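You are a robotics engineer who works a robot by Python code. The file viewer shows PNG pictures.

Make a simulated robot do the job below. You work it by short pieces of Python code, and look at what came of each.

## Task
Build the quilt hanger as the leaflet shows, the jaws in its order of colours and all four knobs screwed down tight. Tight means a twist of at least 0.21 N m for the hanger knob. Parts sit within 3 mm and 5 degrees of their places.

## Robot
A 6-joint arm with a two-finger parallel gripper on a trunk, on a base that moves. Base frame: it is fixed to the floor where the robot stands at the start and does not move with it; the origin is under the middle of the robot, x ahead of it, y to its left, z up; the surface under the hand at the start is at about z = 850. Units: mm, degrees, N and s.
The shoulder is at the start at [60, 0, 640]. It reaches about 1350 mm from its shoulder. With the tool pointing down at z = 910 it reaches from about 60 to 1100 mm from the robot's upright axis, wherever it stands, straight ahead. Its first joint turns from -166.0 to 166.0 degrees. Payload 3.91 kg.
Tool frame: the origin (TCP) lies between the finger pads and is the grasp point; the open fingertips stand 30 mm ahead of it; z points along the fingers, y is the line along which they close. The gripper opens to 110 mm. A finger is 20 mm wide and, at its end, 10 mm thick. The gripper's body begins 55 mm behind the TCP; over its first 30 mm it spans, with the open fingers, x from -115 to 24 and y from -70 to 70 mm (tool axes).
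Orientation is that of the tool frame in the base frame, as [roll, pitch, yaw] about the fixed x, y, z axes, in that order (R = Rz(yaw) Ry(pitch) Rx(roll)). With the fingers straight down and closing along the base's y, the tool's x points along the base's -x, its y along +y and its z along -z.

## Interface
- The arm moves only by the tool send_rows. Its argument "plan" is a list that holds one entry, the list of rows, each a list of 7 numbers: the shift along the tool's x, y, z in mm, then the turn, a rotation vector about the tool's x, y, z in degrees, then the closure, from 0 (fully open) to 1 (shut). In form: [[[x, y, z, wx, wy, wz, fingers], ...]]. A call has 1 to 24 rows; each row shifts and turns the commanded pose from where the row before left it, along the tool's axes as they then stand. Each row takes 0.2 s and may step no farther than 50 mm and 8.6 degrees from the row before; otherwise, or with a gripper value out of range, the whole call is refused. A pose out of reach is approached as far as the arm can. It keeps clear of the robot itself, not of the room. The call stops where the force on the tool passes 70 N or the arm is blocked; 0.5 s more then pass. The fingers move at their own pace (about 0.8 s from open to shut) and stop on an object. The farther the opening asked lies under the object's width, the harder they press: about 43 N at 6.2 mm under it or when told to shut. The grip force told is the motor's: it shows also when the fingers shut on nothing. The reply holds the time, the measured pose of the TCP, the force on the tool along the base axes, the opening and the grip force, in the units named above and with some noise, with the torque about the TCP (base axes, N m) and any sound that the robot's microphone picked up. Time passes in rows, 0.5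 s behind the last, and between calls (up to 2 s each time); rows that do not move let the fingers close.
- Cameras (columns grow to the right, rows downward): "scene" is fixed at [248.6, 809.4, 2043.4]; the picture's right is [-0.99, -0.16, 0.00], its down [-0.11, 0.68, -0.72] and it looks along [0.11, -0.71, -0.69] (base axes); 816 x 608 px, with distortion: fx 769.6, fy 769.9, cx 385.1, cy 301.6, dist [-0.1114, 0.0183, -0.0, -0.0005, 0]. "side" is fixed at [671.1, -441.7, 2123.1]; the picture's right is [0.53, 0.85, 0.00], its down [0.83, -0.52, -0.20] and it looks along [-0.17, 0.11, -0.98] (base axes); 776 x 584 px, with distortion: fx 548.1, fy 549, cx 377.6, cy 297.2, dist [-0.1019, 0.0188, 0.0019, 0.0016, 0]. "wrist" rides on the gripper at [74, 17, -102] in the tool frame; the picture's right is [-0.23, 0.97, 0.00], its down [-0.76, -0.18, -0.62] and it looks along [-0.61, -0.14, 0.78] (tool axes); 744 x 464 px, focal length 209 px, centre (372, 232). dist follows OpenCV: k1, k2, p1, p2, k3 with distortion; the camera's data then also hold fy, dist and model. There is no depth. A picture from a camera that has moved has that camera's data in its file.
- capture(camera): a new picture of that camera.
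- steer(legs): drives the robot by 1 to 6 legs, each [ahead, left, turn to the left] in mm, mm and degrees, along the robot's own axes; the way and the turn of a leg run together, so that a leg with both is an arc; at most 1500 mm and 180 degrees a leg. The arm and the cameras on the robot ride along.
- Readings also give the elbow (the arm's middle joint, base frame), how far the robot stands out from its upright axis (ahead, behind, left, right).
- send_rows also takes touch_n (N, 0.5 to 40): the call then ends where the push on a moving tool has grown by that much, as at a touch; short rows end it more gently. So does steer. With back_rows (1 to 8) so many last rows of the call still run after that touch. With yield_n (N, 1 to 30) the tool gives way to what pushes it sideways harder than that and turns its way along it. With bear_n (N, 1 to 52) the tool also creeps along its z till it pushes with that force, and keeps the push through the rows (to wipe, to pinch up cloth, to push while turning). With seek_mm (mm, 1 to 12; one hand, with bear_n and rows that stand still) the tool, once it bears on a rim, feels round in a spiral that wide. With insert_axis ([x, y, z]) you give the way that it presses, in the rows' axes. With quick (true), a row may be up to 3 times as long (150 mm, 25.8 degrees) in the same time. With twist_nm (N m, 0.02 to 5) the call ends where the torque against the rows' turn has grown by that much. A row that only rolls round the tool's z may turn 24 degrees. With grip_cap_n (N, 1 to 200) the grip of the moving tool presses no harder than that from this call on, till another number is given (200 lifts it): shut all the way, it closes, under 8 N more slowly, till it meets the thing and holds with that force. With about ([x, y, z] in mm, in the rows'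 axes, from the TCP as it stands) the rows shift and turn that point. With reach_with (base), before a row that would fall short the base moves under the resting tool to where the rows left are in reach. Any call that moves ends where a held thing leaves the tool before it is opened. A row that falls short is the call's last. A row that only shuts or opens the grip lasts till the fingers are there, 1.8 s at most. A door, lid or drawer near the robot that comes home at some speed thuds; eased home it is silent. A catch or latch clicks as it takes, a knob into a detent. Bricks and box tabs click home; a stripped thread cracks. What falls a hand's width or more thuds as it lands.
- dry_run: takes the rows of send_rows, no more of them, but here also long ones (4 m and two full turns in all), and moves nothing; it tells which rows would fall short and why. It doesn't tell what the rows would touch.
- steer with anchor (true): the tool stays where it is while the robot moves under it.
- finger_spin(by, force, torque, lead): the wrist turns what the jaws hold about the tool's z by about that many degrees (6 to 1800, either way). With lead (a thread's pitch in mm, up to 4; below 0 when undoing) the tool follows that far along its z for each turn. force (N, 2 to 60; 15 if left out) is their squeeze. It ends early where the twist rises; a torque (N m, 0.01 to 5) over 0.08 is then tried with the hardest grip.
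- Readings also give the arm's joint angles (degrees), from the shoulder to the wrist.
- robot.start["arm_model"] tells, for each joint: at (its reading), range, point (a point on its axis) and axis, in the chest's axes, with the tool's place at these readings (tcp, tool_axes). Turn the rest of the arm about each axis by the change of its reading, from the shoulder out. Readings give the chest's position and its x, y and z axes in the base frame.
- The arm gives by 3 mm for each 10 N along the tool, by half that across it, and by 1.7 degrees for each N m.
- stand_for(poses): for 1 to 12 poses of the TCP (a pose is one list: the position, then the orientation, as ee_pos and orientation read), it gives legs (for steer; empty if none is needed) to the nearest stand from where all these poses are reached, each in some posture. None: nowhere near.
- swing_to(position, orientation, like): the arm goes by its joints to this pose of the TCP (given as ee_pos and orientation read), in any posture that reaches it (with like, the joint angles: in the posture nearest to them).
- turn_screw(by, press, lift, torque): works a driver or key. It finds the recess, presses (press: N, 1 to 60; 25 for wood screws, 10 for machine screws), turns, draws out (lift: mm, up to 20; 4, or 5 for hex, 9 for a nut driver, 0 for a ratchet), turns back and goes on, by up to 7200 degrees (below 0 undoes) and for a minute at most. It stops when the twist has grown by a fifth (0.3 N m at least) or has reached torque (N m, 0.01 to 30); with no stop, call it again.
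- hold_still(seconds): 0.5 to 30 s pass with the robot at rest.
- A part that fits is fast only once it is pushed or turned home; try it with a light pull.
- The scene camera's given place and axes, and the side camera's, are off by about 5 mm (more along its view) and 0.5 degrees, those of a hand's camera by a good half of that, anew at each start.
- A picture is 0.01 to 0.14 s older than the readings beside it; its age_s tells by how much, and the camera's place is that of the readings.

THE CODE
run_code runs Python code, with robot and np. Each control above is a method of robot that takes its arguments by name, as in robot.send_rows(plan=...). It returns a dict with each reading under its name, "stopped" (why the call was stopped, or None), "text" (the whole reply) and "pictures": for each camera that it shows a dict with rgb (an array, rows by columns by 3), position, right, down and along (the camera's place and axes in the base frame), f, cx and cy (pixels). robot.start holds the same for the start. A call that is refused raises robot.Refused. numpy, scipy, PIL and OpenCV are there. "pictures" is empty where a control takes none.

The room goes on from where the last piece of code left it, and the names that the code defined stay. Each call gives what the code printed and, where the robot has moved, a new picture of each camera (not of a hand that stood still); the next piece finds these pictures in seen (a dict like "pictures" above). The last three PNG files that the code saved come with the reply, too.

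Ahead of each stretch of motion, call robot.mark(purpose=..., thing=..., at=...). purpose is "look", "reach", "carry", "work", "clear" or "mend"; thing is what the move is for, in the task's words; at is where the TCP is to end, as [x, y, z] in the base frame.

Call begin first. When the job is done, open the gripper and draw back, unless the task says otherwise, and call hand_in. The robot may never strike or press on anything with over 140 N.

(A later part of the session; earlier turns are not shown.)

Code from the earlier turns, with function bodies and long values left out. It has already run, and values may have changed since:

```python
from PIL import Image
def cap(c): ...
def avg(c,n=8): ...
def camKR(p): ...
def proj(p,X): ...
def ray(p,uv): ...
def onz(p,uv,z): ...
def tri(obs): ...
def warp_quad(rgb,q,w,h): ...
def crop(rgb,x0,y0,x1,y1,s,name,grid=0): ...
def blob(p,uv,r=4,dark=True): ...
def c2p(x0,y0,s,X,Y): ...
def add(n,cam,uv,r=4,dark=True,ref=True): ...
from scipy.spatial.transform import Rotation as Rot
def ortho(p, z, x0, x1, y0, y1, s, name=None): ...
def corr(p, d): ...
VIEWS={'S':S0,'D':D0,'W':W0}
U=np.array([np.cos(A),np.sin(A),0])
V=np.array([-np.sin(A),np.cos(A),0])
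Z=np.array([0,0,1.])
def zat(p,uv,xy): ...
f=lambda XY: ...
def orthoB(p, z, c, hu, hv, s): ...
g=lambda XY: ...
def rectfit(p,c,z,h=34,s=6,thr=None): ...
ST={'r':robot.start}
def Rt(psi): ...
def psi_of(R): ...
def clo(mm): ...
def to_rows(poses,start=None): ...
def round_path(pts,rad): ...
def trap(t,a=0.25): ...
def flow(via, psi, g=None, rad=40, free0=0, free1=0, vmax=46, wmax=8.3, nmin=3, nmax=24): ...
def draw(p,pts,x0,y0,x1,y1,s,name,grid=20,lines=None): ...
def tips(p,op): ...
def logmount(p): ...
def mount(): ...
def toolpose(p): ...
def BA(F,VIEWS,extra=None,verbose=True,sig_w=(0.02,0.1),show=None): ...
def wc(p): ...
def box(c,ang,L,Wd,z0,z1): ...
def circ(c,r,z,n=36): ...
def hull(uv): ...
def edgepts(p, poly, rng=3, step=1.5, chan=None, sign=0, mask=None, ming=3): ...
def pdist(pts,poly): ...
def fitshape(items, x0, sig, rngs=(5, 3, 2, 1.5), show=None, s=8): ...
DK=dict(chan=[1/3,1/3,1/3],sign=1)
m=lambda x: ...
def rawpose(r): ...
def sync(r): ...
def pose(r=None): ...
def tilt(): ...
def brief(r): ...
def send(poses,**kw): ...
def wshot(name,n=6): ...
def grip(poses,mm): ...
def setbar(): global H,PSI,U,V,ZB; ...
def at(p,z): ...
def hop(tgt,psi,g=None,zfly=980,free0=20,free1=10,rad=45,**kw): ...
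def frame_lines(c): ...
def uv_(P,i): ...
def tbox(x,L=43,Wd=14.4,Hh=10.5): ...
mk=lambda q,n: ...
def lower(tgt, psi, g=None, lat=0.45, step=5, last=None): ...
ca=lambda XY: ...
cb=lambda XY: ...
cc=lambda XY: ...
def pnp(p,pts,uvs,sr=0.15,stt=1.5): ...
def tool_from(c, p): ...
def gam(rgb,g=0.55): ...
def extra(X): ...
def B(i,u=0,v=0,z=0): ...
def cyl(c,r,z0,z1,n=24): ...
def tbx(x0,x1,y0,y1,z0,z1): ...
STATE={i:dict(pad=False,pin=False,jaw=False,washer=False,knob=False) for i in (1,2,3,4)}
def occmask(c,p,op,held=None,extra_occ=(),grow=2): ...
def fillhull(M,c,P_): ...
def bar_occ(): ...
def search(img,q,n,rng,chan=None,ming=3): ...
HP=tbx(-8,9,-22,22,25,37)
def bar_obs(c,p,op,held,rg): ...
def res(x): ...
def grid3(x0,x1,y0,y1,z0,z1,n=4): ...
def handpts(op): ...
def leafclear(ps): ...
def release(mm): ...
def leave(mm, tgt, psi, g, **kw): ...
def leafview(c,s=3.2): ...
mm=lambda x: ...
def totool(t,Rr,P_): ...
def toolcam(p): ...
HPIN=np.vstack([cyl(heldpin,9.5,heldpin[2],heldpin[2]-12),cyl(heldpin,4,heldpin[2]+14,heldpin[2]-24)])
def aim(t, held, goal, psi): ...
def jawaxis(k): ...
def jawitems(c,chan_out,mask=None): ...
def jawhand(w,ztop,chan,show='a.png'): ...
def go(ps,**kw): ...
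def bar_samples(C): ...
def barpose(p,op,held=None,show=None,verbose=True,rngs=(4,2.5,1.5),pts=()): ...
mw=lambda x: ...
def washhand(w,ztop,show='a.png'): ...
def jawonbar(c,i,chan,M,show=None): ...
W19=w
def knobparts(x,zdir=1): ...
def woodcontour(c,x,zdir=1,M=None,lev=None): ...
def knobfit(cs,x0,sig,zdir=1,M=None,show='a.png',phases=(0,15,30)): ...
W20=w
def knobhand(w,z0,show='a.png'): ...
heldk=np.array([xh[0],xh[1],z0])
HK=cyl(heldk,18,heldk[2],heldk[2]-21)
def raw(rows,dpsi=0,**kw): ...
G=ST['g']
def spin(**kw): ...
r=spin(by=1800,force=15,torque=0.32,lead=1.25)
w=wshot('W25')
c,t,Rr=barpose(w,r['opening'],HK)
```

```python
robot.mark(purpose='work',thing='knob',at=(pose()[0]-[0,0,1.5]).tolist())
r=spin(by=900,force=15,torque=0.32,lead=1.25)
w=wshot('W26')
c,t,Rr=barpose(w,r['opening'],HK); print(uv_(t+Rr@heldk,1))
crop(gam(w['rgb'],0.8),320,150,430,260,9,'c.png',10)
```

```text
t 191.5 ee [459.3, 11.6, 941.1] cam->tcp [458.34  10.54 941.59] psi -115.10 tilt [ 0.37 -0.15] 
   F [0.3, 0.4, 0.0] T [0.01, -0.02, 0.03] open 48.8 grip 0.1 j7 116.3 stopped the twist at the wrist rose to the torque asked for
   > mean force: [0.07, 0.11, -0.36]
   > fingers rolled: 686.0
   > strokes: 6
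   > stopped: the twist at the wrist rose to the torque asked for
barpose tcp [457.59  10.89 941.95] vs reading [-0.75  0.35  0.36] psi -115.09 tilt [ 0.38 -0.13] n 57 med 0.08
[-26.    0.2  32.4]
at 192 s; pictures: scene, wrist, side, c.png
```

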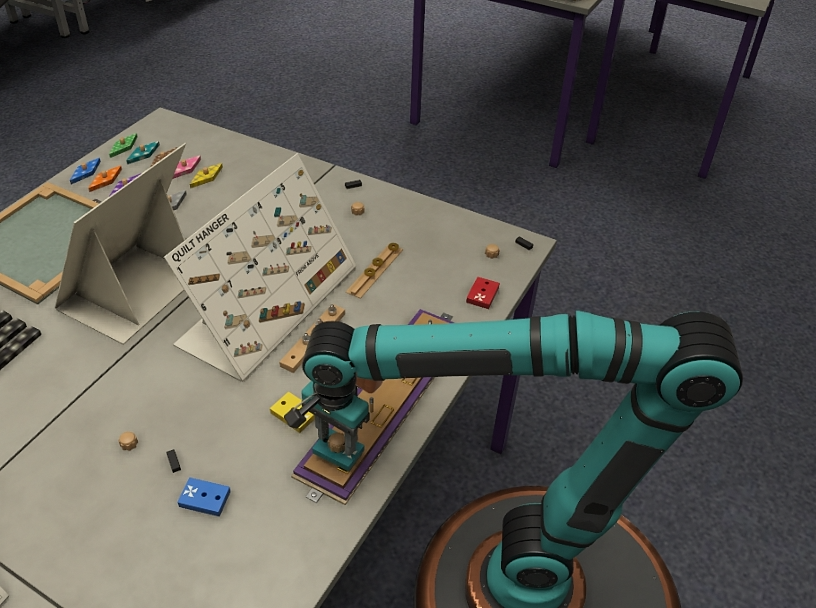

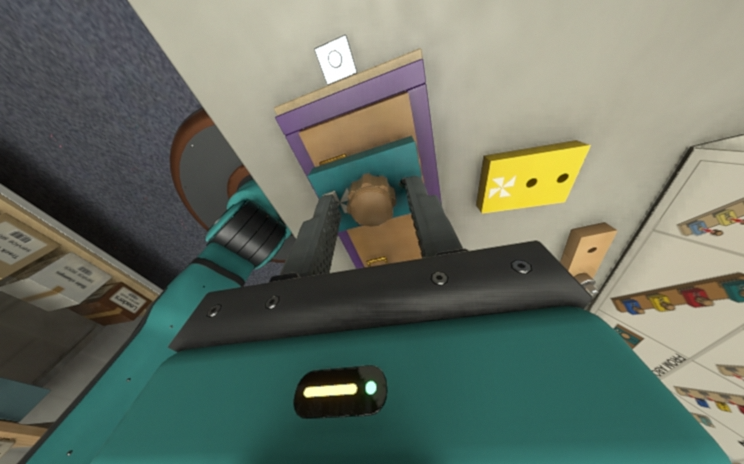

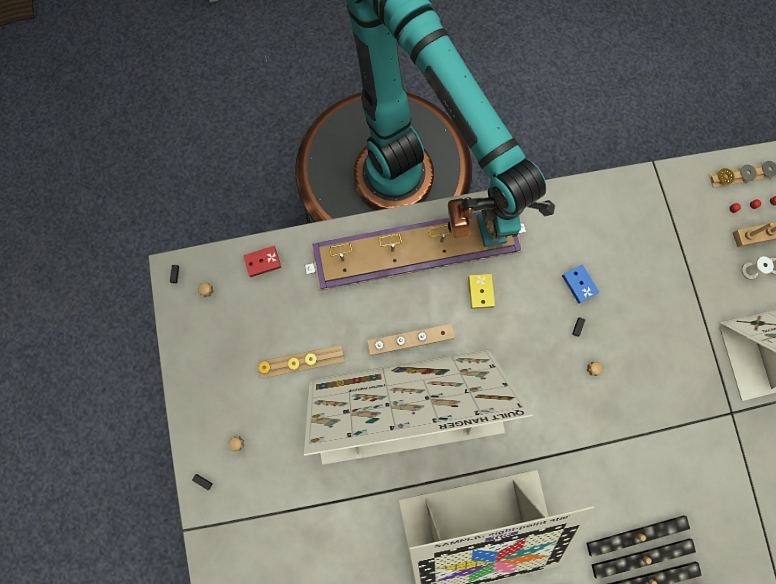

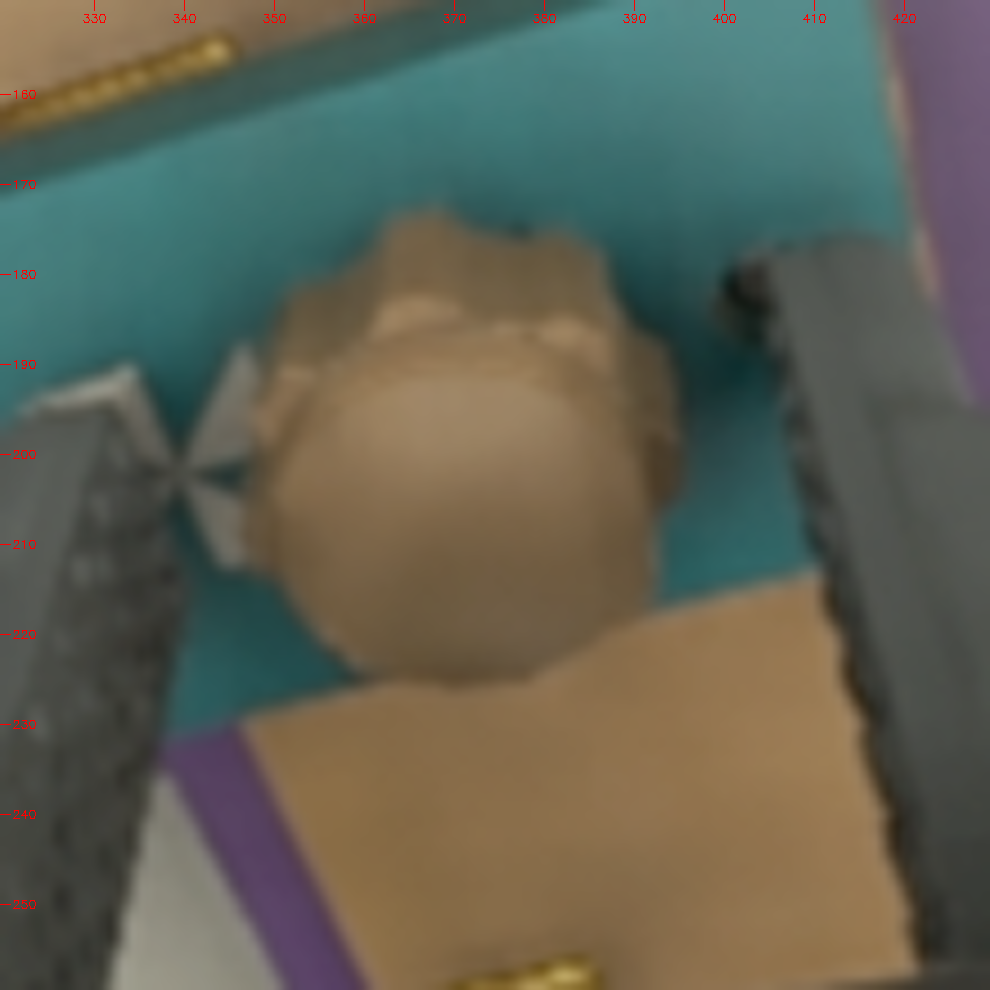

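```python
STATE[1].update(jaw=False,pin=False,washer=False)
c10=barpose(VIEWS['W9'],16.5,HPIN)[0]
STATE[1].update(jaw=True,pin=True,washer=True,knob=True)
Image.fromarray(np.vstack([np.hstack([orthoB(c10,ZB+z,B(i,-51),16,30,14) for z in (3,11.5)]) for i in (1,2)])).save('a.png')
x1=fitshape([(wc(W19),m,DK),(wc(W20),m,DK)],[759.5,64,124,43,14.5,851,11.5],[5,5,5,2,2,2,2],show='b.png')
tgt=at(x1,925)
ps=hop(tgt,x1[2]-270,clo(60),zfly=985,free0=25,free1=10)
robot.mark(purpose='clear',thing='knob',at=at(pose()[0],975).tolist())
robot.mark(purpose='reach',thing='pad',at=at(x1,886).tolist())
r=go(ps)
w=wshot('W27')
xp=fitshape([(wc(w),m,DK)],[*x1[:3],43,14.5,850.7,11.3],[5,5,5,1,1,0.05,0.3],show='c.png')
```

```text
barpose tcp [482.46   3.22 931.33] vs reading [-0.6   0.95  0.66] psi 17.52 tilt [0.28 0.14] n 210 med 0.11
fit [758.8   62.04 124.79  42.83  14.96 849.89  11.23] n 198 med|r| 0.13 inl 1.00
rows 12 leaflet clearance 137
t 194.4 ee [758.7, 64.1, 925.5] cam->tcp [757.96  62.3  925.53] psi -145.04 tilt [-0.17 -0.29] 
   F [1.1, -0.3, -0.7] T [-0.04, -0.01, -0.03] open 59.3 grip 0.0 j7 150.3 stopped None
   aim err [-0.84  0.26  0.53]
fit [759.21  62.58 124.91  43.19  14.54 850.7   11.39] n 88 med|r| 0.04 inl 1.00
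at 194 s; pictures: scene, wrist, side, a.png, b.png, c.png
```

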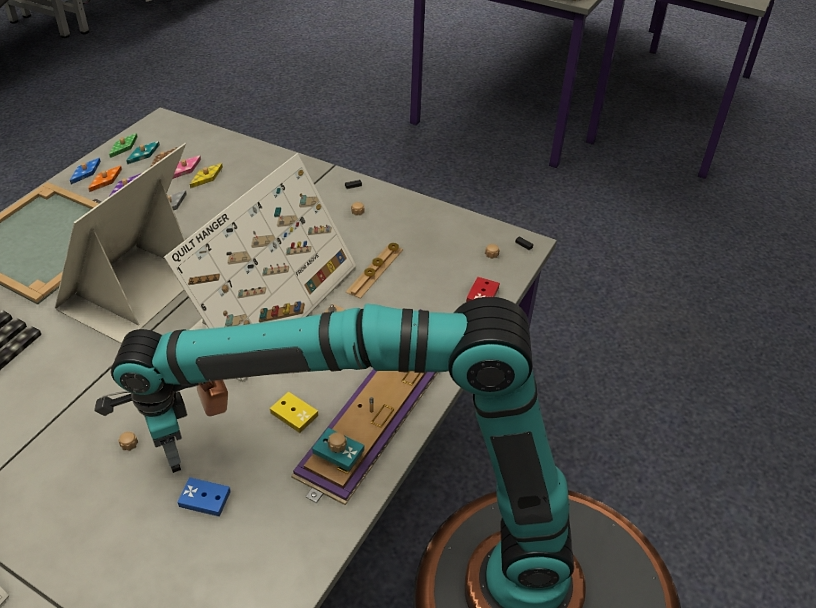

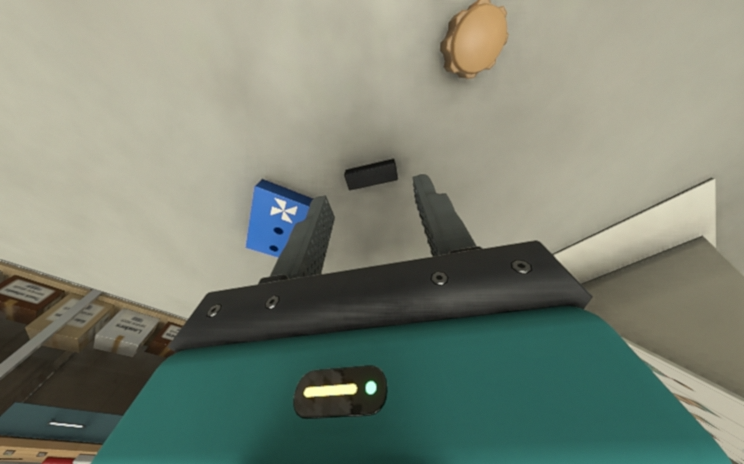

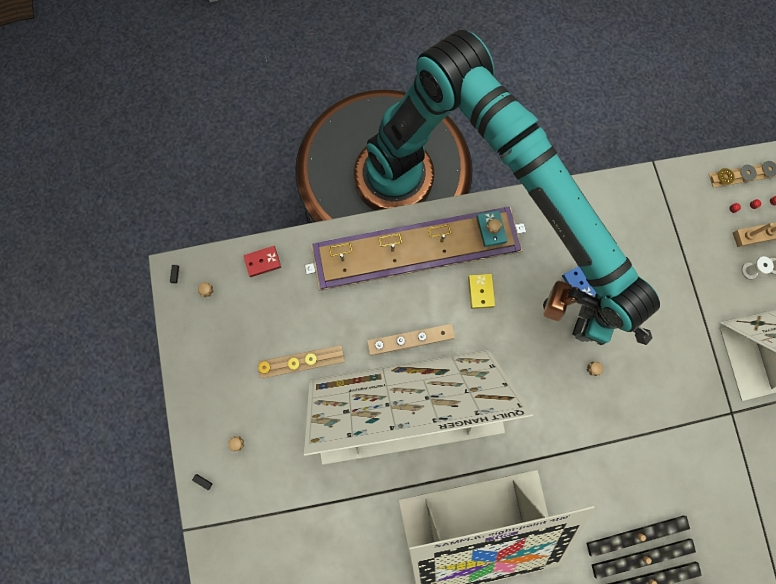

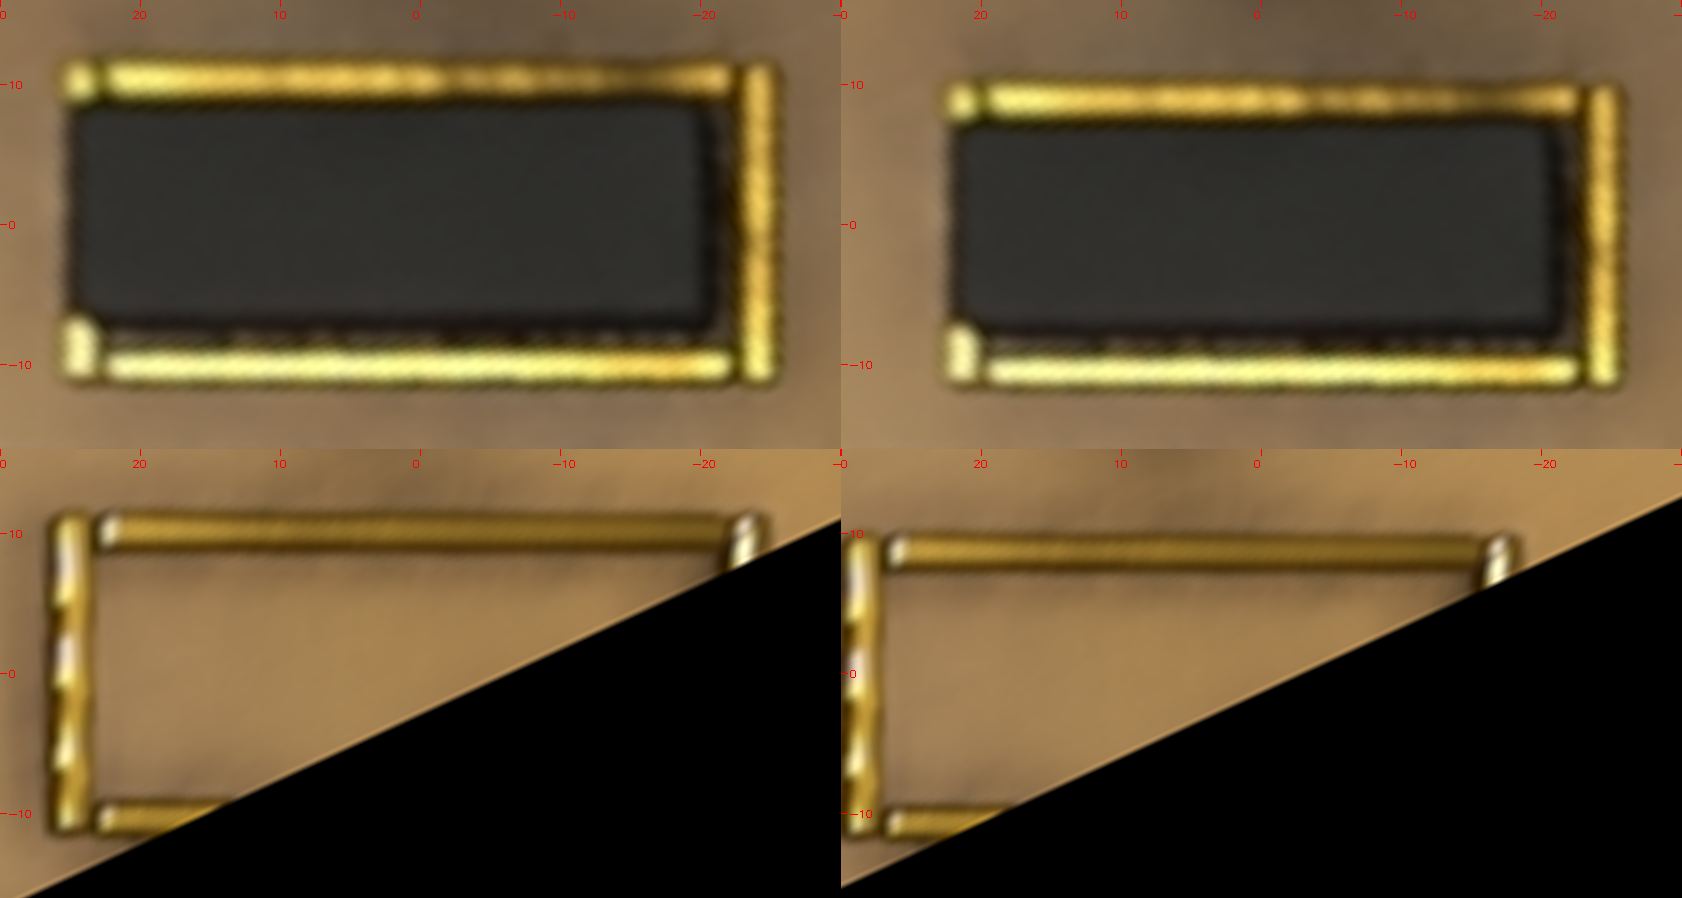

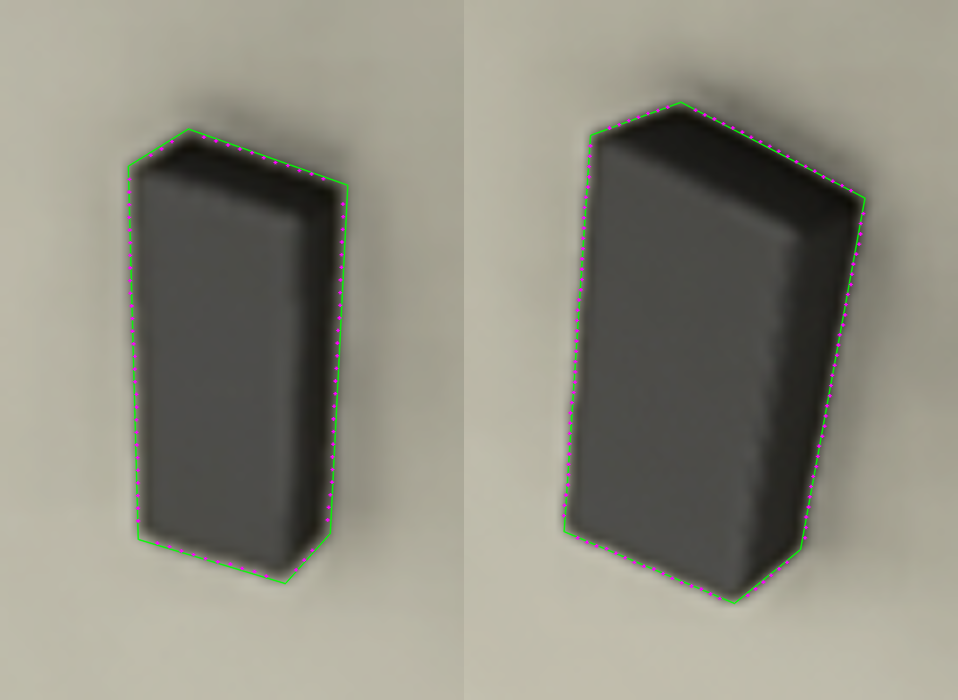

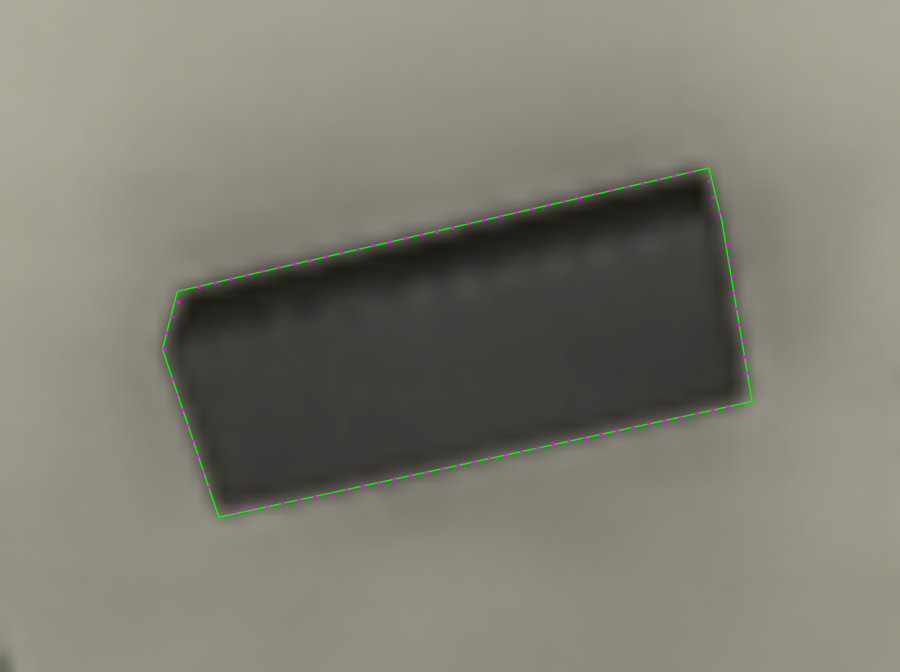

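```python
def zread(): return 0.6*(pose()[0][2]+0.4)+0.4*(ST['r']['ee_pos'][2]+1.3)
def padhand(w,zb,show=None):
    tc=toolcam(w); mk=lambda q,n: abs(n[1])>0.8
    return fitshape([(tc,lambda x:box([x[0],0.3],x[2],43.2,14.55,x[1],x[1]-11.4),dict(chan=[1/3]*3,sign=1,mask=mk,ming=1.5))],[0,zb,90],[3,0.02,2],rngs=(3,2,1.5),show=show)
def pickpad(xp,psi):
    tgt=at(xp,885.8)
    ps=lower(tgt,psi,clo(55),step=8)
    robot.mark(purpose='reach',thing='pad',at=tgt.tolist())
    r=go(grip(ps+[ps[-1]],38)); assert 41<r['opening']<45
    w=wshot('Wtmp'); zb=zread()-850.7; xh=padhand(w,zb,'a.png')
    return np.array([xh[0],0.3,zb]),xh[2]-90
def hoverpad(i,held,da,**kw):
    psi=PSI+da; tgt=B(i,-51,0.3,14)-Rt(psi)@held
    ps=hop(tgt,psi,zfly=985,free0=25,free1=40,**kw)
    robot.mark(purpose='carry',thing='pad',at=(tgt-[0,0,14]).tolist())
    r=go(ps); w=wshot('Wtmp')
    c,t,Rr=barpose(w,43,HP,verbose=2); print(uv_(t+Rr@held,i)); padhand(w,held[2],'b.png')
    return w,c,t,Rr
held,da=pickpad(xp,xp[2]-270)
w,c,t,Rr=hoverpad(2,held,da)
```

```text
rows 7 leaflet clearance 124
t 196.4 ee [759.7, 63.6, 886.2] cam->tcp [759.25  63.87 887.48] psi -145.06 tilt [ 0.31 -0.06] 
   F [0.8, -0.4, 0.5] T [0.02, -0.01, 0.0] open 42.9 grip 34.0 j7 150.1 stopped None
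   > mean force: [-0.12, 0.01, 0.16]
   aim err [0.04 1.29 1.68]
fit [-0.58 37.03 90.29] n 76 med|r| 0.06 inl 1.00
rows 24 leaflet clearance 120
t 201.6 ee [393.1, -91.8, 927.3] cam->tcp [393.05 -92.47 928.76] psi -20.49 tilt [-0.    0.04] 
   F [1.2, -0.2, 0.0] T [-0.02, 0.03, 0.0] open 42.9 grip 33.2 j7 4.8 stopped None
   aim err [ 1.47 -0.19  2.6 ]
barpose tcp [392.66 -92.36 928.41] vs reading [-0.39  0.11 -0.35] psi -20.34 tilt [0.01 0.07] n 360 med 0.10
     near:-0.0 far:-0.0 end1:0.1 end2:0.1 hole2:0.2 stud2:0.1 shaft2:1.2 stud2:-0.9 shaft2:0.6 hole3:0.4 stud3:0.4 shaft3:0.3 stud3:0.1 shaft3:0.2 hole4:0.2 stud4:0.5 shaft4:0.1 stud4:1.0 shaft4:0.2 []
[-50.    0.6  16.3]
fit [-0.6  37.03 90.23] n 76 med|r| 0.10 inl 1.00
at 202 s; pictures: scene, wrist, side, a.png, b.png
```

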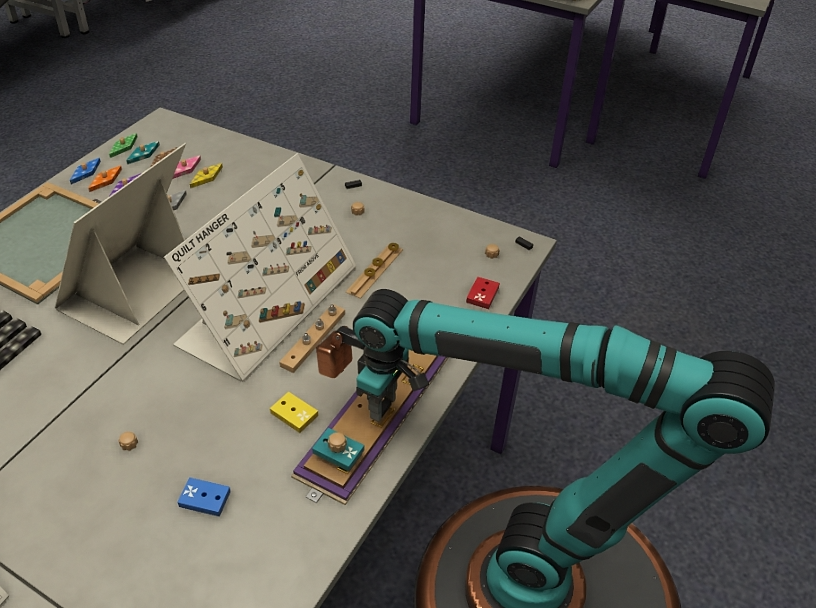

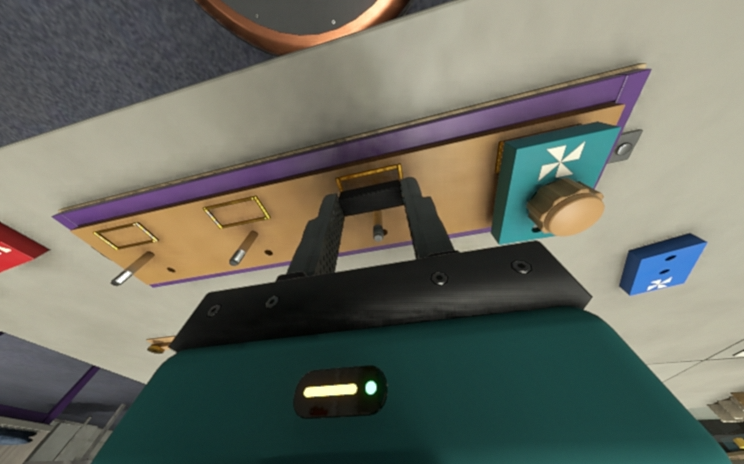

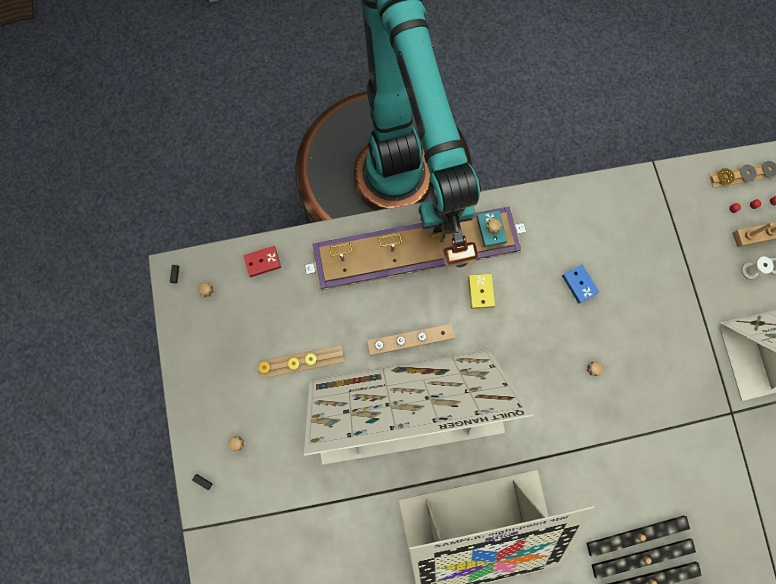

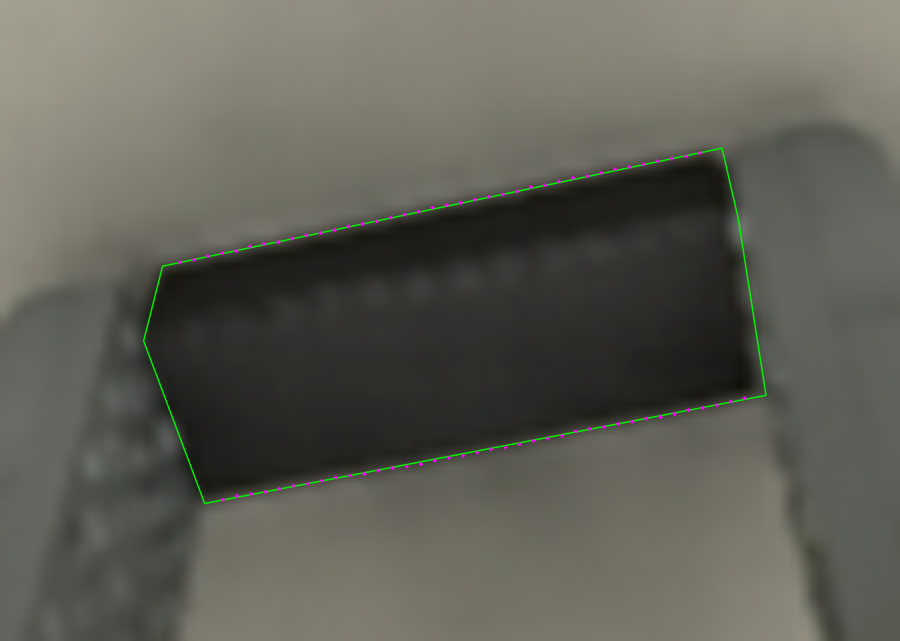

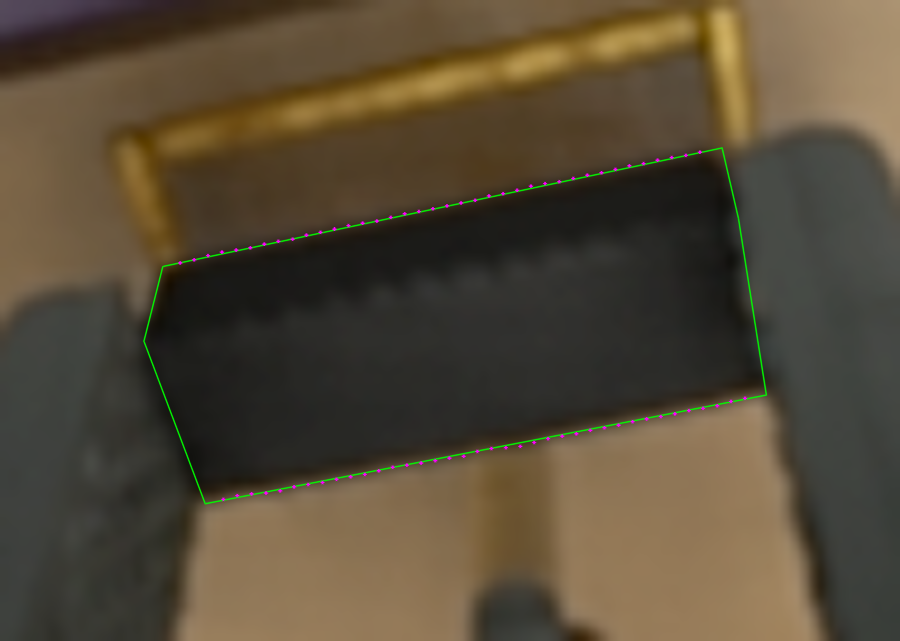

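```python
def lower(tgt,psi,g=None,lat=0.45,step=5):
    p,R=pose(); g0=ST['g']; g=g0 if g is None else g; psi0=ST['psi']
    dz=p[2]-tgt[2]; n=max(2,int(np.ceil(abs(dz)/step))); tl=Rot.from_matrix(Rt(psi0).T@R).as_rotvec(); out=[]
    k=0.0 if np.degrees(np.linalg.norm(tl))<0.2 else 0.55
    for i in range(1,n+1):
        f=i/n; h=min(1,f/lat); h=h*(2-h)
        q=p+(np.array(tgt)-p)*[h,h,f]
        out.append((q,Rt(psi0+(psi-psi0)*h)@Rot.from_rotvec(tl*(1-k*h)).as_matrix(),g0+(g-g0)*h))
    ST['psi_goal']=psi; return out
def setpad(i,held,da,t,Rr):
    psi=ST['psi']+(PSI+da-psi_of(Rr))
    tgt=aim(t,held,B(i,-50.85,0.35,0),psi)
    ps=lower(tgt-[0,0,3],psi,lat=0.35,step=2.4)
    robot.mark(purpose='carry',thing='pad',at=tgt.tolist())
    r=go(ps,touch_n=5); w=wshot('Wtmp')
    c,t,Rr=barpose(w,43,HP); print(uv_(t+Rr@held,i))
    crop(gam(w['rgb'],0.7),325,160,425,260,8,'b.png',10)
    return w,c,t,Rr
w,c,t,Rr=setpad(2,held,da,t,Rr)
```

```text
rows 9 leaflet clearance 208
t 203.9 ee [390.9, -92.6, 913.4] cam->tcp [391.42 -92.34 913.54] psi -20.43 tilt [-0.01  0.07] 
   F [1.1, -0.5, 0.4] T [0.04, 0.01, 0.02] open 42.9 grip 34.0 j7 4.7 stopped stopped in row 9: the force on the tool changed by as much as was asked; the commanded pose now lies on the row's line, as far along as the tool got
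   > stopped in row 9: the force on the tool changed by as much as was asked; the commanded pose now lies on the row's line, as far along as the tool got
   aim err [-0.71  0.05  4.03]
barpose tcp [390.88 -92.4  914.43] vs reading [-0.55 -0.06  0.89] psi -20.37 tilt [-0.02  0.07] n 326 med 0.10
[-51.7  -0.1   2.3]
at 204 s; pictures: scene, wrist, side, b.png
```

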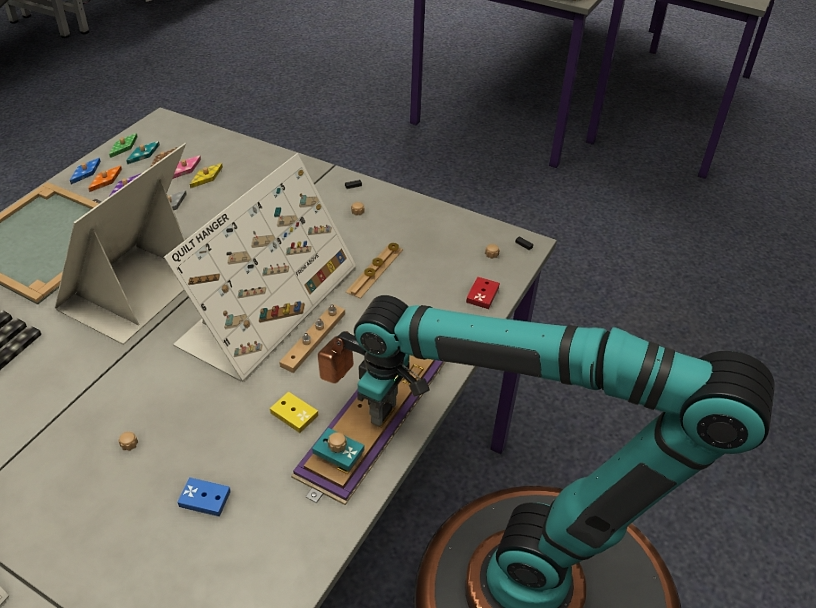

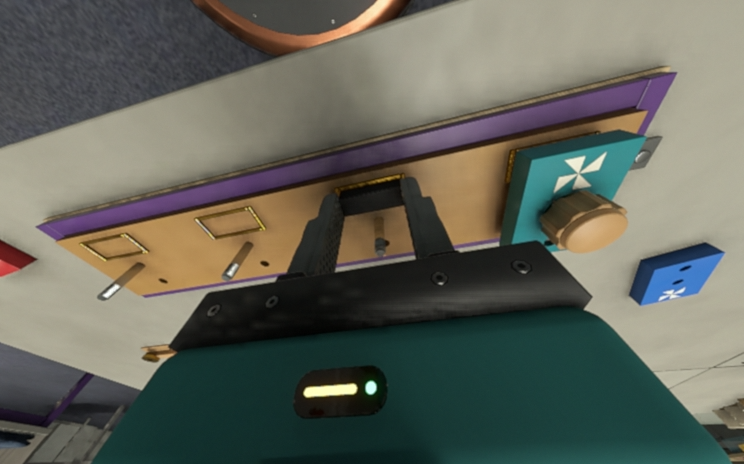

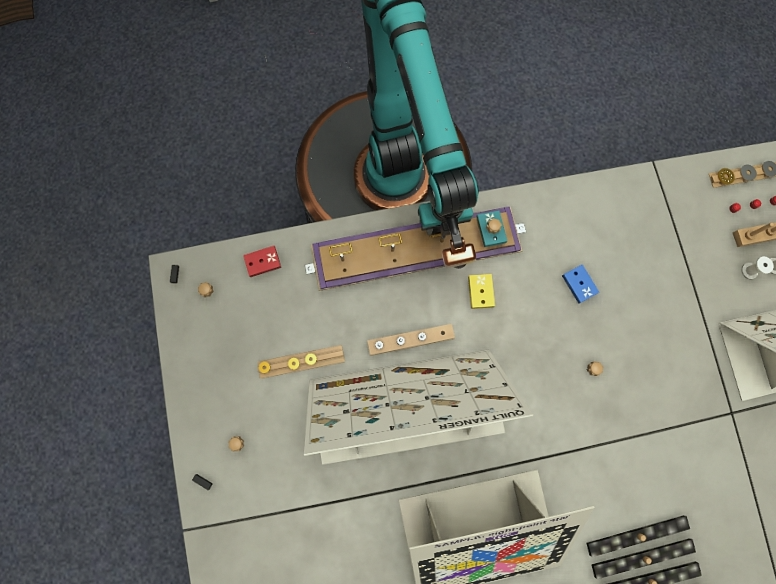

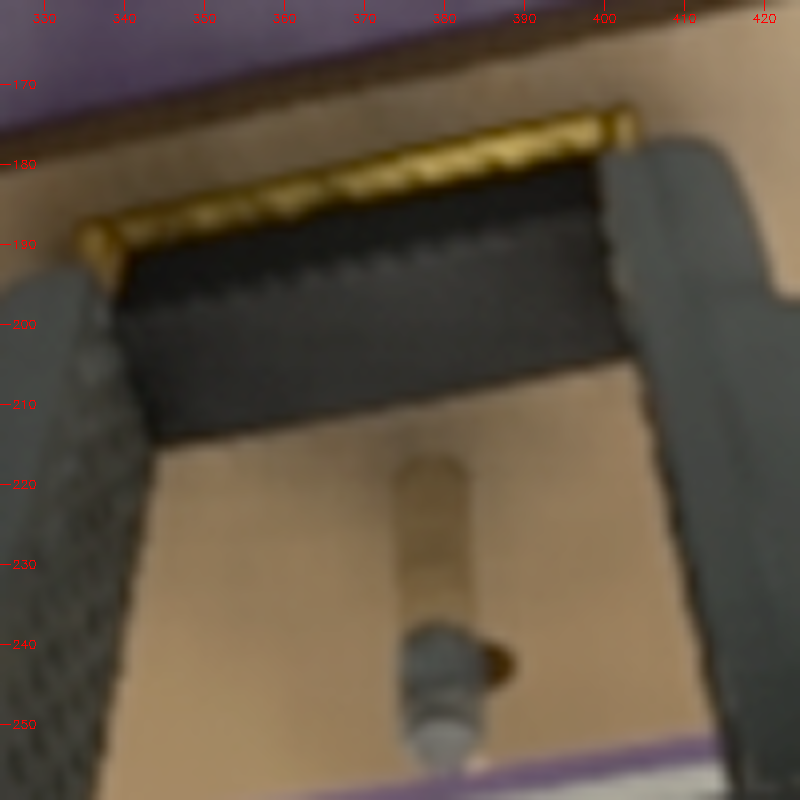

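```python
def nudge(du,dv,down,thing):
    p,R=pose(); d=du*U+dv*V; G=ST['g']
    ps=[(p+d+0.5*Z,R,G)]+[(p+d-k*Z,R,G) for k in (down/2,down,down,down,down)]
    robot.mark(purpose='work',thing=thing,at=(p+d-down*Z).tolist())
    return send(ps)
r=nudge(0.6,0.35,3.3,'pad')
w=wshot('Wtmp'); c,t,Rr=barpose(w,43,HP); print(uv_(t+Rr@held,2))
crop(gam(w['rgb'],0.7),325,160,425,260,8,'b.png',10)
```

```text
t 205.1 ee [392.5, -91.8, 913.4] cam->tcp [390.95 -91.04 913.4 ] psi -20.41 tilt [ 0.26 -0.08] 
   F [0.1, -0.4, 7.7] T [0.15, -0.12, -0.02] open 42.9 grip 33.8 j7 4.7 stopped None
   > mean force: [0.49, 0.02, 7.21]
   aim err [-1.16  1.18  3.16]
barpose tcp [391.6  -91.7  914.13] vs reading [ 0.65 -0.65  0.73] psi -20.37 tilt [ 0.25 -0.09] n 330 med 0.10
[-51.2   1.    2. ]
at 205 s; pictures: scene, wrist, side, b.png
```

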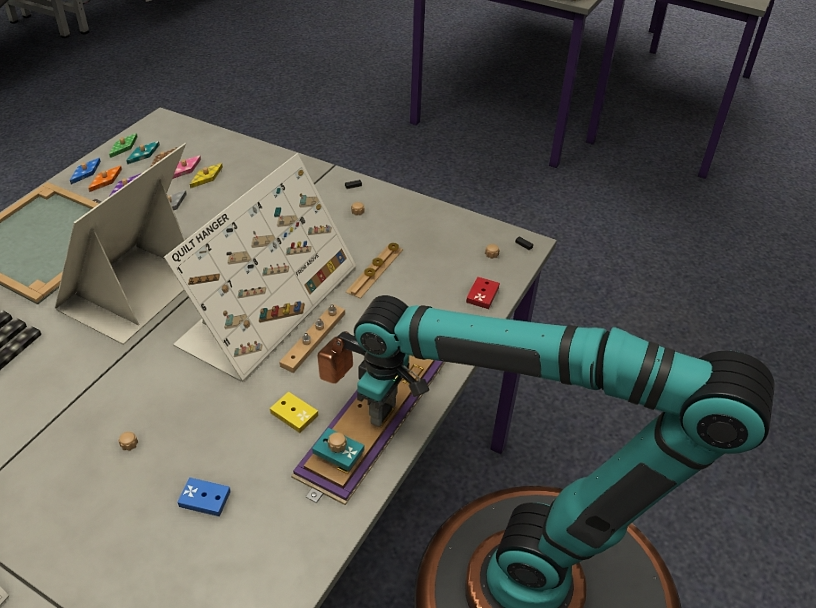

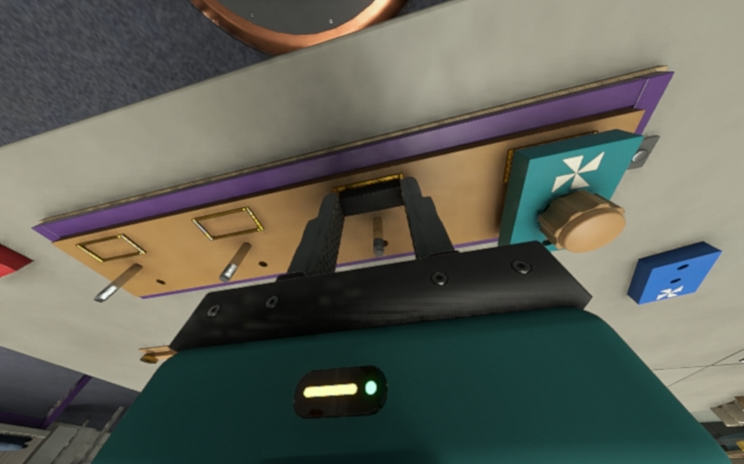

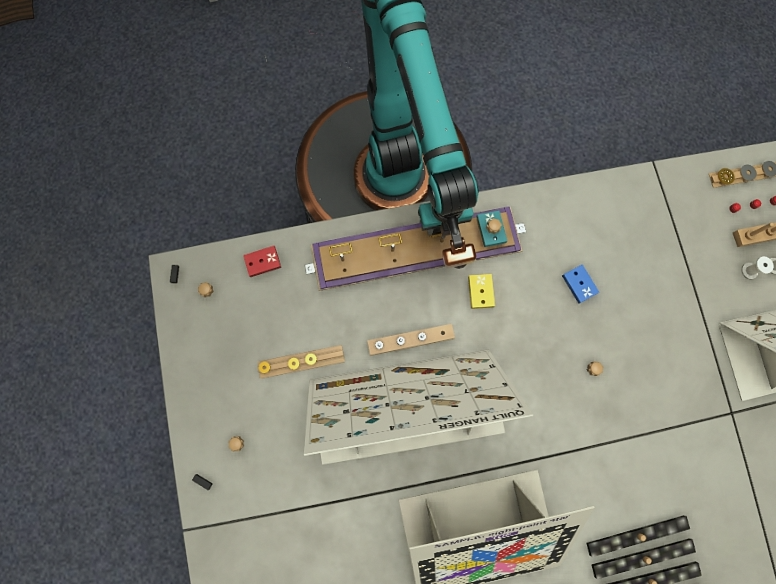

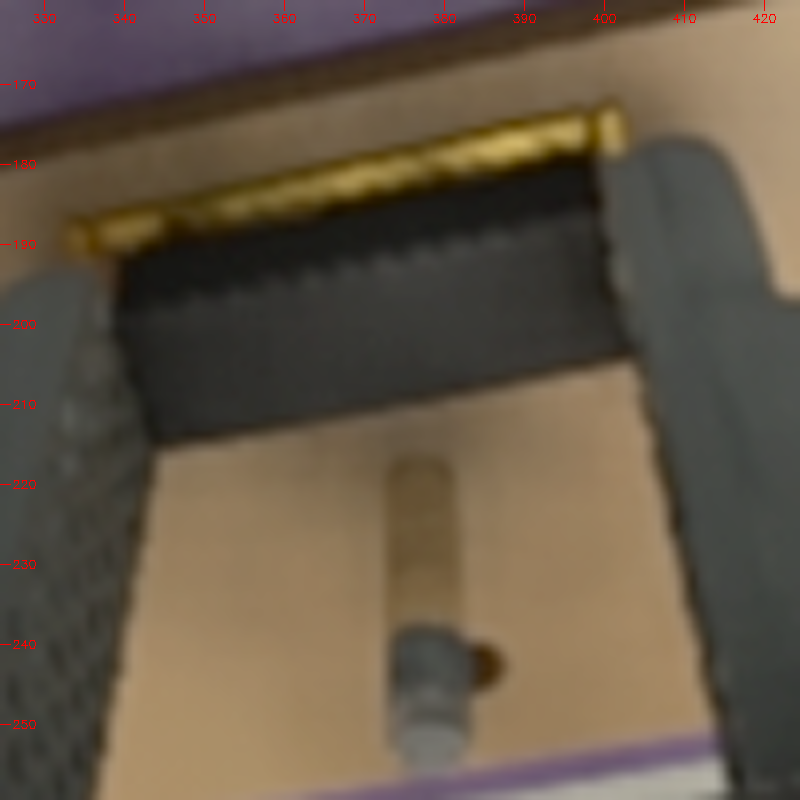

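```python
def rel(steps,thing,purpose='work',**kw):
    p,R=pose(); G=ST['g']; ps=[(p+u*U+v*V+z*Z,R,G) for u,v,z in steps]
    robot.mark(purpose=purpose,thing=thing,at=ps[-1][0].tolist())
    ST['psi_goal']=ST['psi']; return send(ps,**kw)
r=rel([(0,-0.2,0.9),(0.1,-0.5,0.9),(0.1,-0.8,0.9),(0.1,-1.0,0.5),(0.1,-1.0,0),(0.1,-1.0,0),(0.1,-1.0,0),(0.1,-1.0,0)],'pad')
w=wshot('Wtmp'); c,t,Rr=barpose(w,43,HP); print(uv_(t+Rr@held,2))
crop(gam(w['rgb'],0.7),325,160,425,260,8,'b.png',10)
```

```text
t 206.8 ee [392.1, -93.6, 910.5] cam->tcp [392.01 -93.06 911.35] psi -20.45 tilt [-0.05 -0.01] 
   F [-1.3, 0.3, 1.1] T [-0.01, 0.0, -0.04] open 42.9 grip 33.7 j7 4.7 stopped None
   > mean force: [0.29, 0.42, 1.15]
   aim err [ 1.32 -1.05 -2.05]
barpose tcp [391.65 -92.79 911.48] vs reading [-0.36  0.27  0.13] psi -20.36 tilt [-0.06  0.01] n 327 med 0.10
[-50.7  -0.2  -0.7]
at 207 s; pictures: scene, wrist, side, b.png
```

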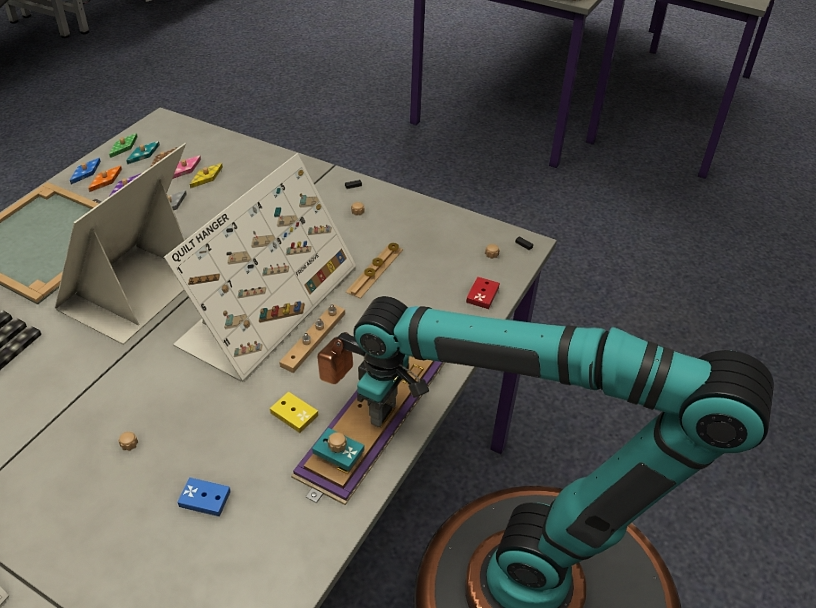

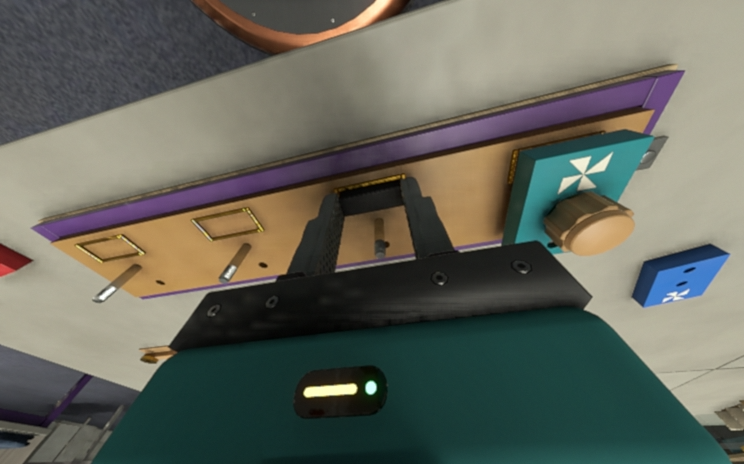

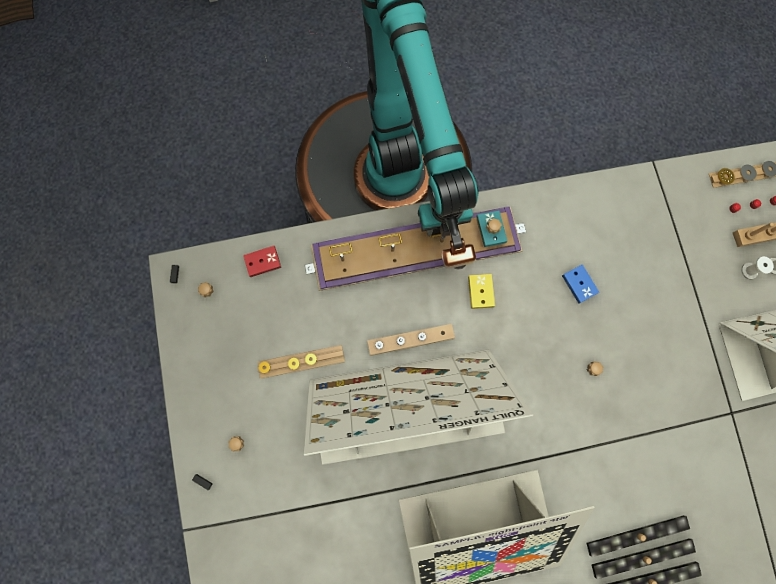

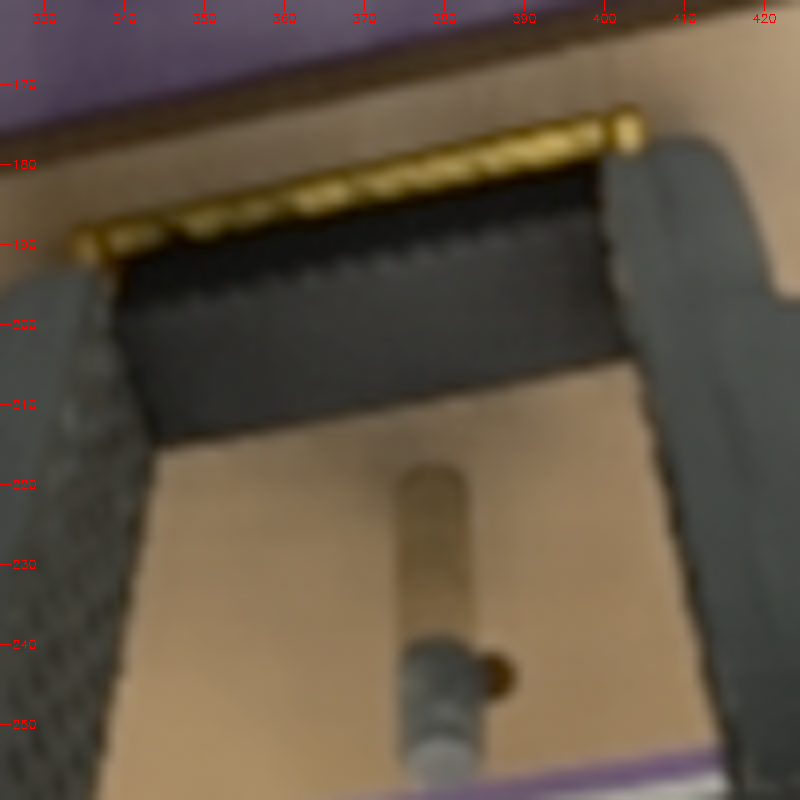

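```python
robot.mark(purpose='clear',thing='pad',at=at(pose()[0],960).tolist())
r=release(52); STATE[2]['pad']=True
x4=np.array([140.4,-689.2,145.15])
tgt=at(x4,925)
ps=hop(tgt,x4[2]-90,clo(60),zfly=985,free0=45,free1=10)
robot.mark(purpose='reach',thing='pad',at=at(x4,886).tolist())
r=go(ps)
w=wshot('Wtmp')
def zr(): return 0.5*(pose()[0][2]+ST['r']['ee_pos'][2]+0.9)
def padfit(w,x0):
    dz=pose()[0][2]-zr()
    return fitshape([(wc(w),m,DK)],[*x0[:3],43.2,14.55,850.4+dz,11.4],[5,5,5,0.3,0.3,0.05,0.2],show='c.png')
xp=padfit(w,x4)
```

```text
t 207.4 ee [392.0, -93.8, 910.5] cam->tcp [392.   -93.28 911.38] psi -20.44 tilt [-0.06  0.05] 
   F [-0.1, -0.1, 0.2] T [-0.01, 0.0, 0.0] open 51.6 grip 0.1 j7 4.7 stopped None
   > mean force: [-0.23, 0.19, 0.62]
   aim err [-0.01 -0.22  0.03]
rows 20 leaflet clearance 213
t 212.3 ee [141.9, -690.7, 925.4] cam->tcp [ 141.63 -689.49  927.12] psi 55.05 tilt [-0.01 -0.14] 
   F [-0.9, 0.1, 1.3] T [-0.02, 0.01, 0.01] open 59.5 grip 0.1 j7 -138.3 stopped None
   aim err [ 1.23 -0.29  2.12]
fit [ 139.94 -688.33  145.55   43.42   14.71  850.81   11.51] n 88 med|r| 0.08 inl 1.00
at 212 s; pictures: scene, wrist, side, c.png
```

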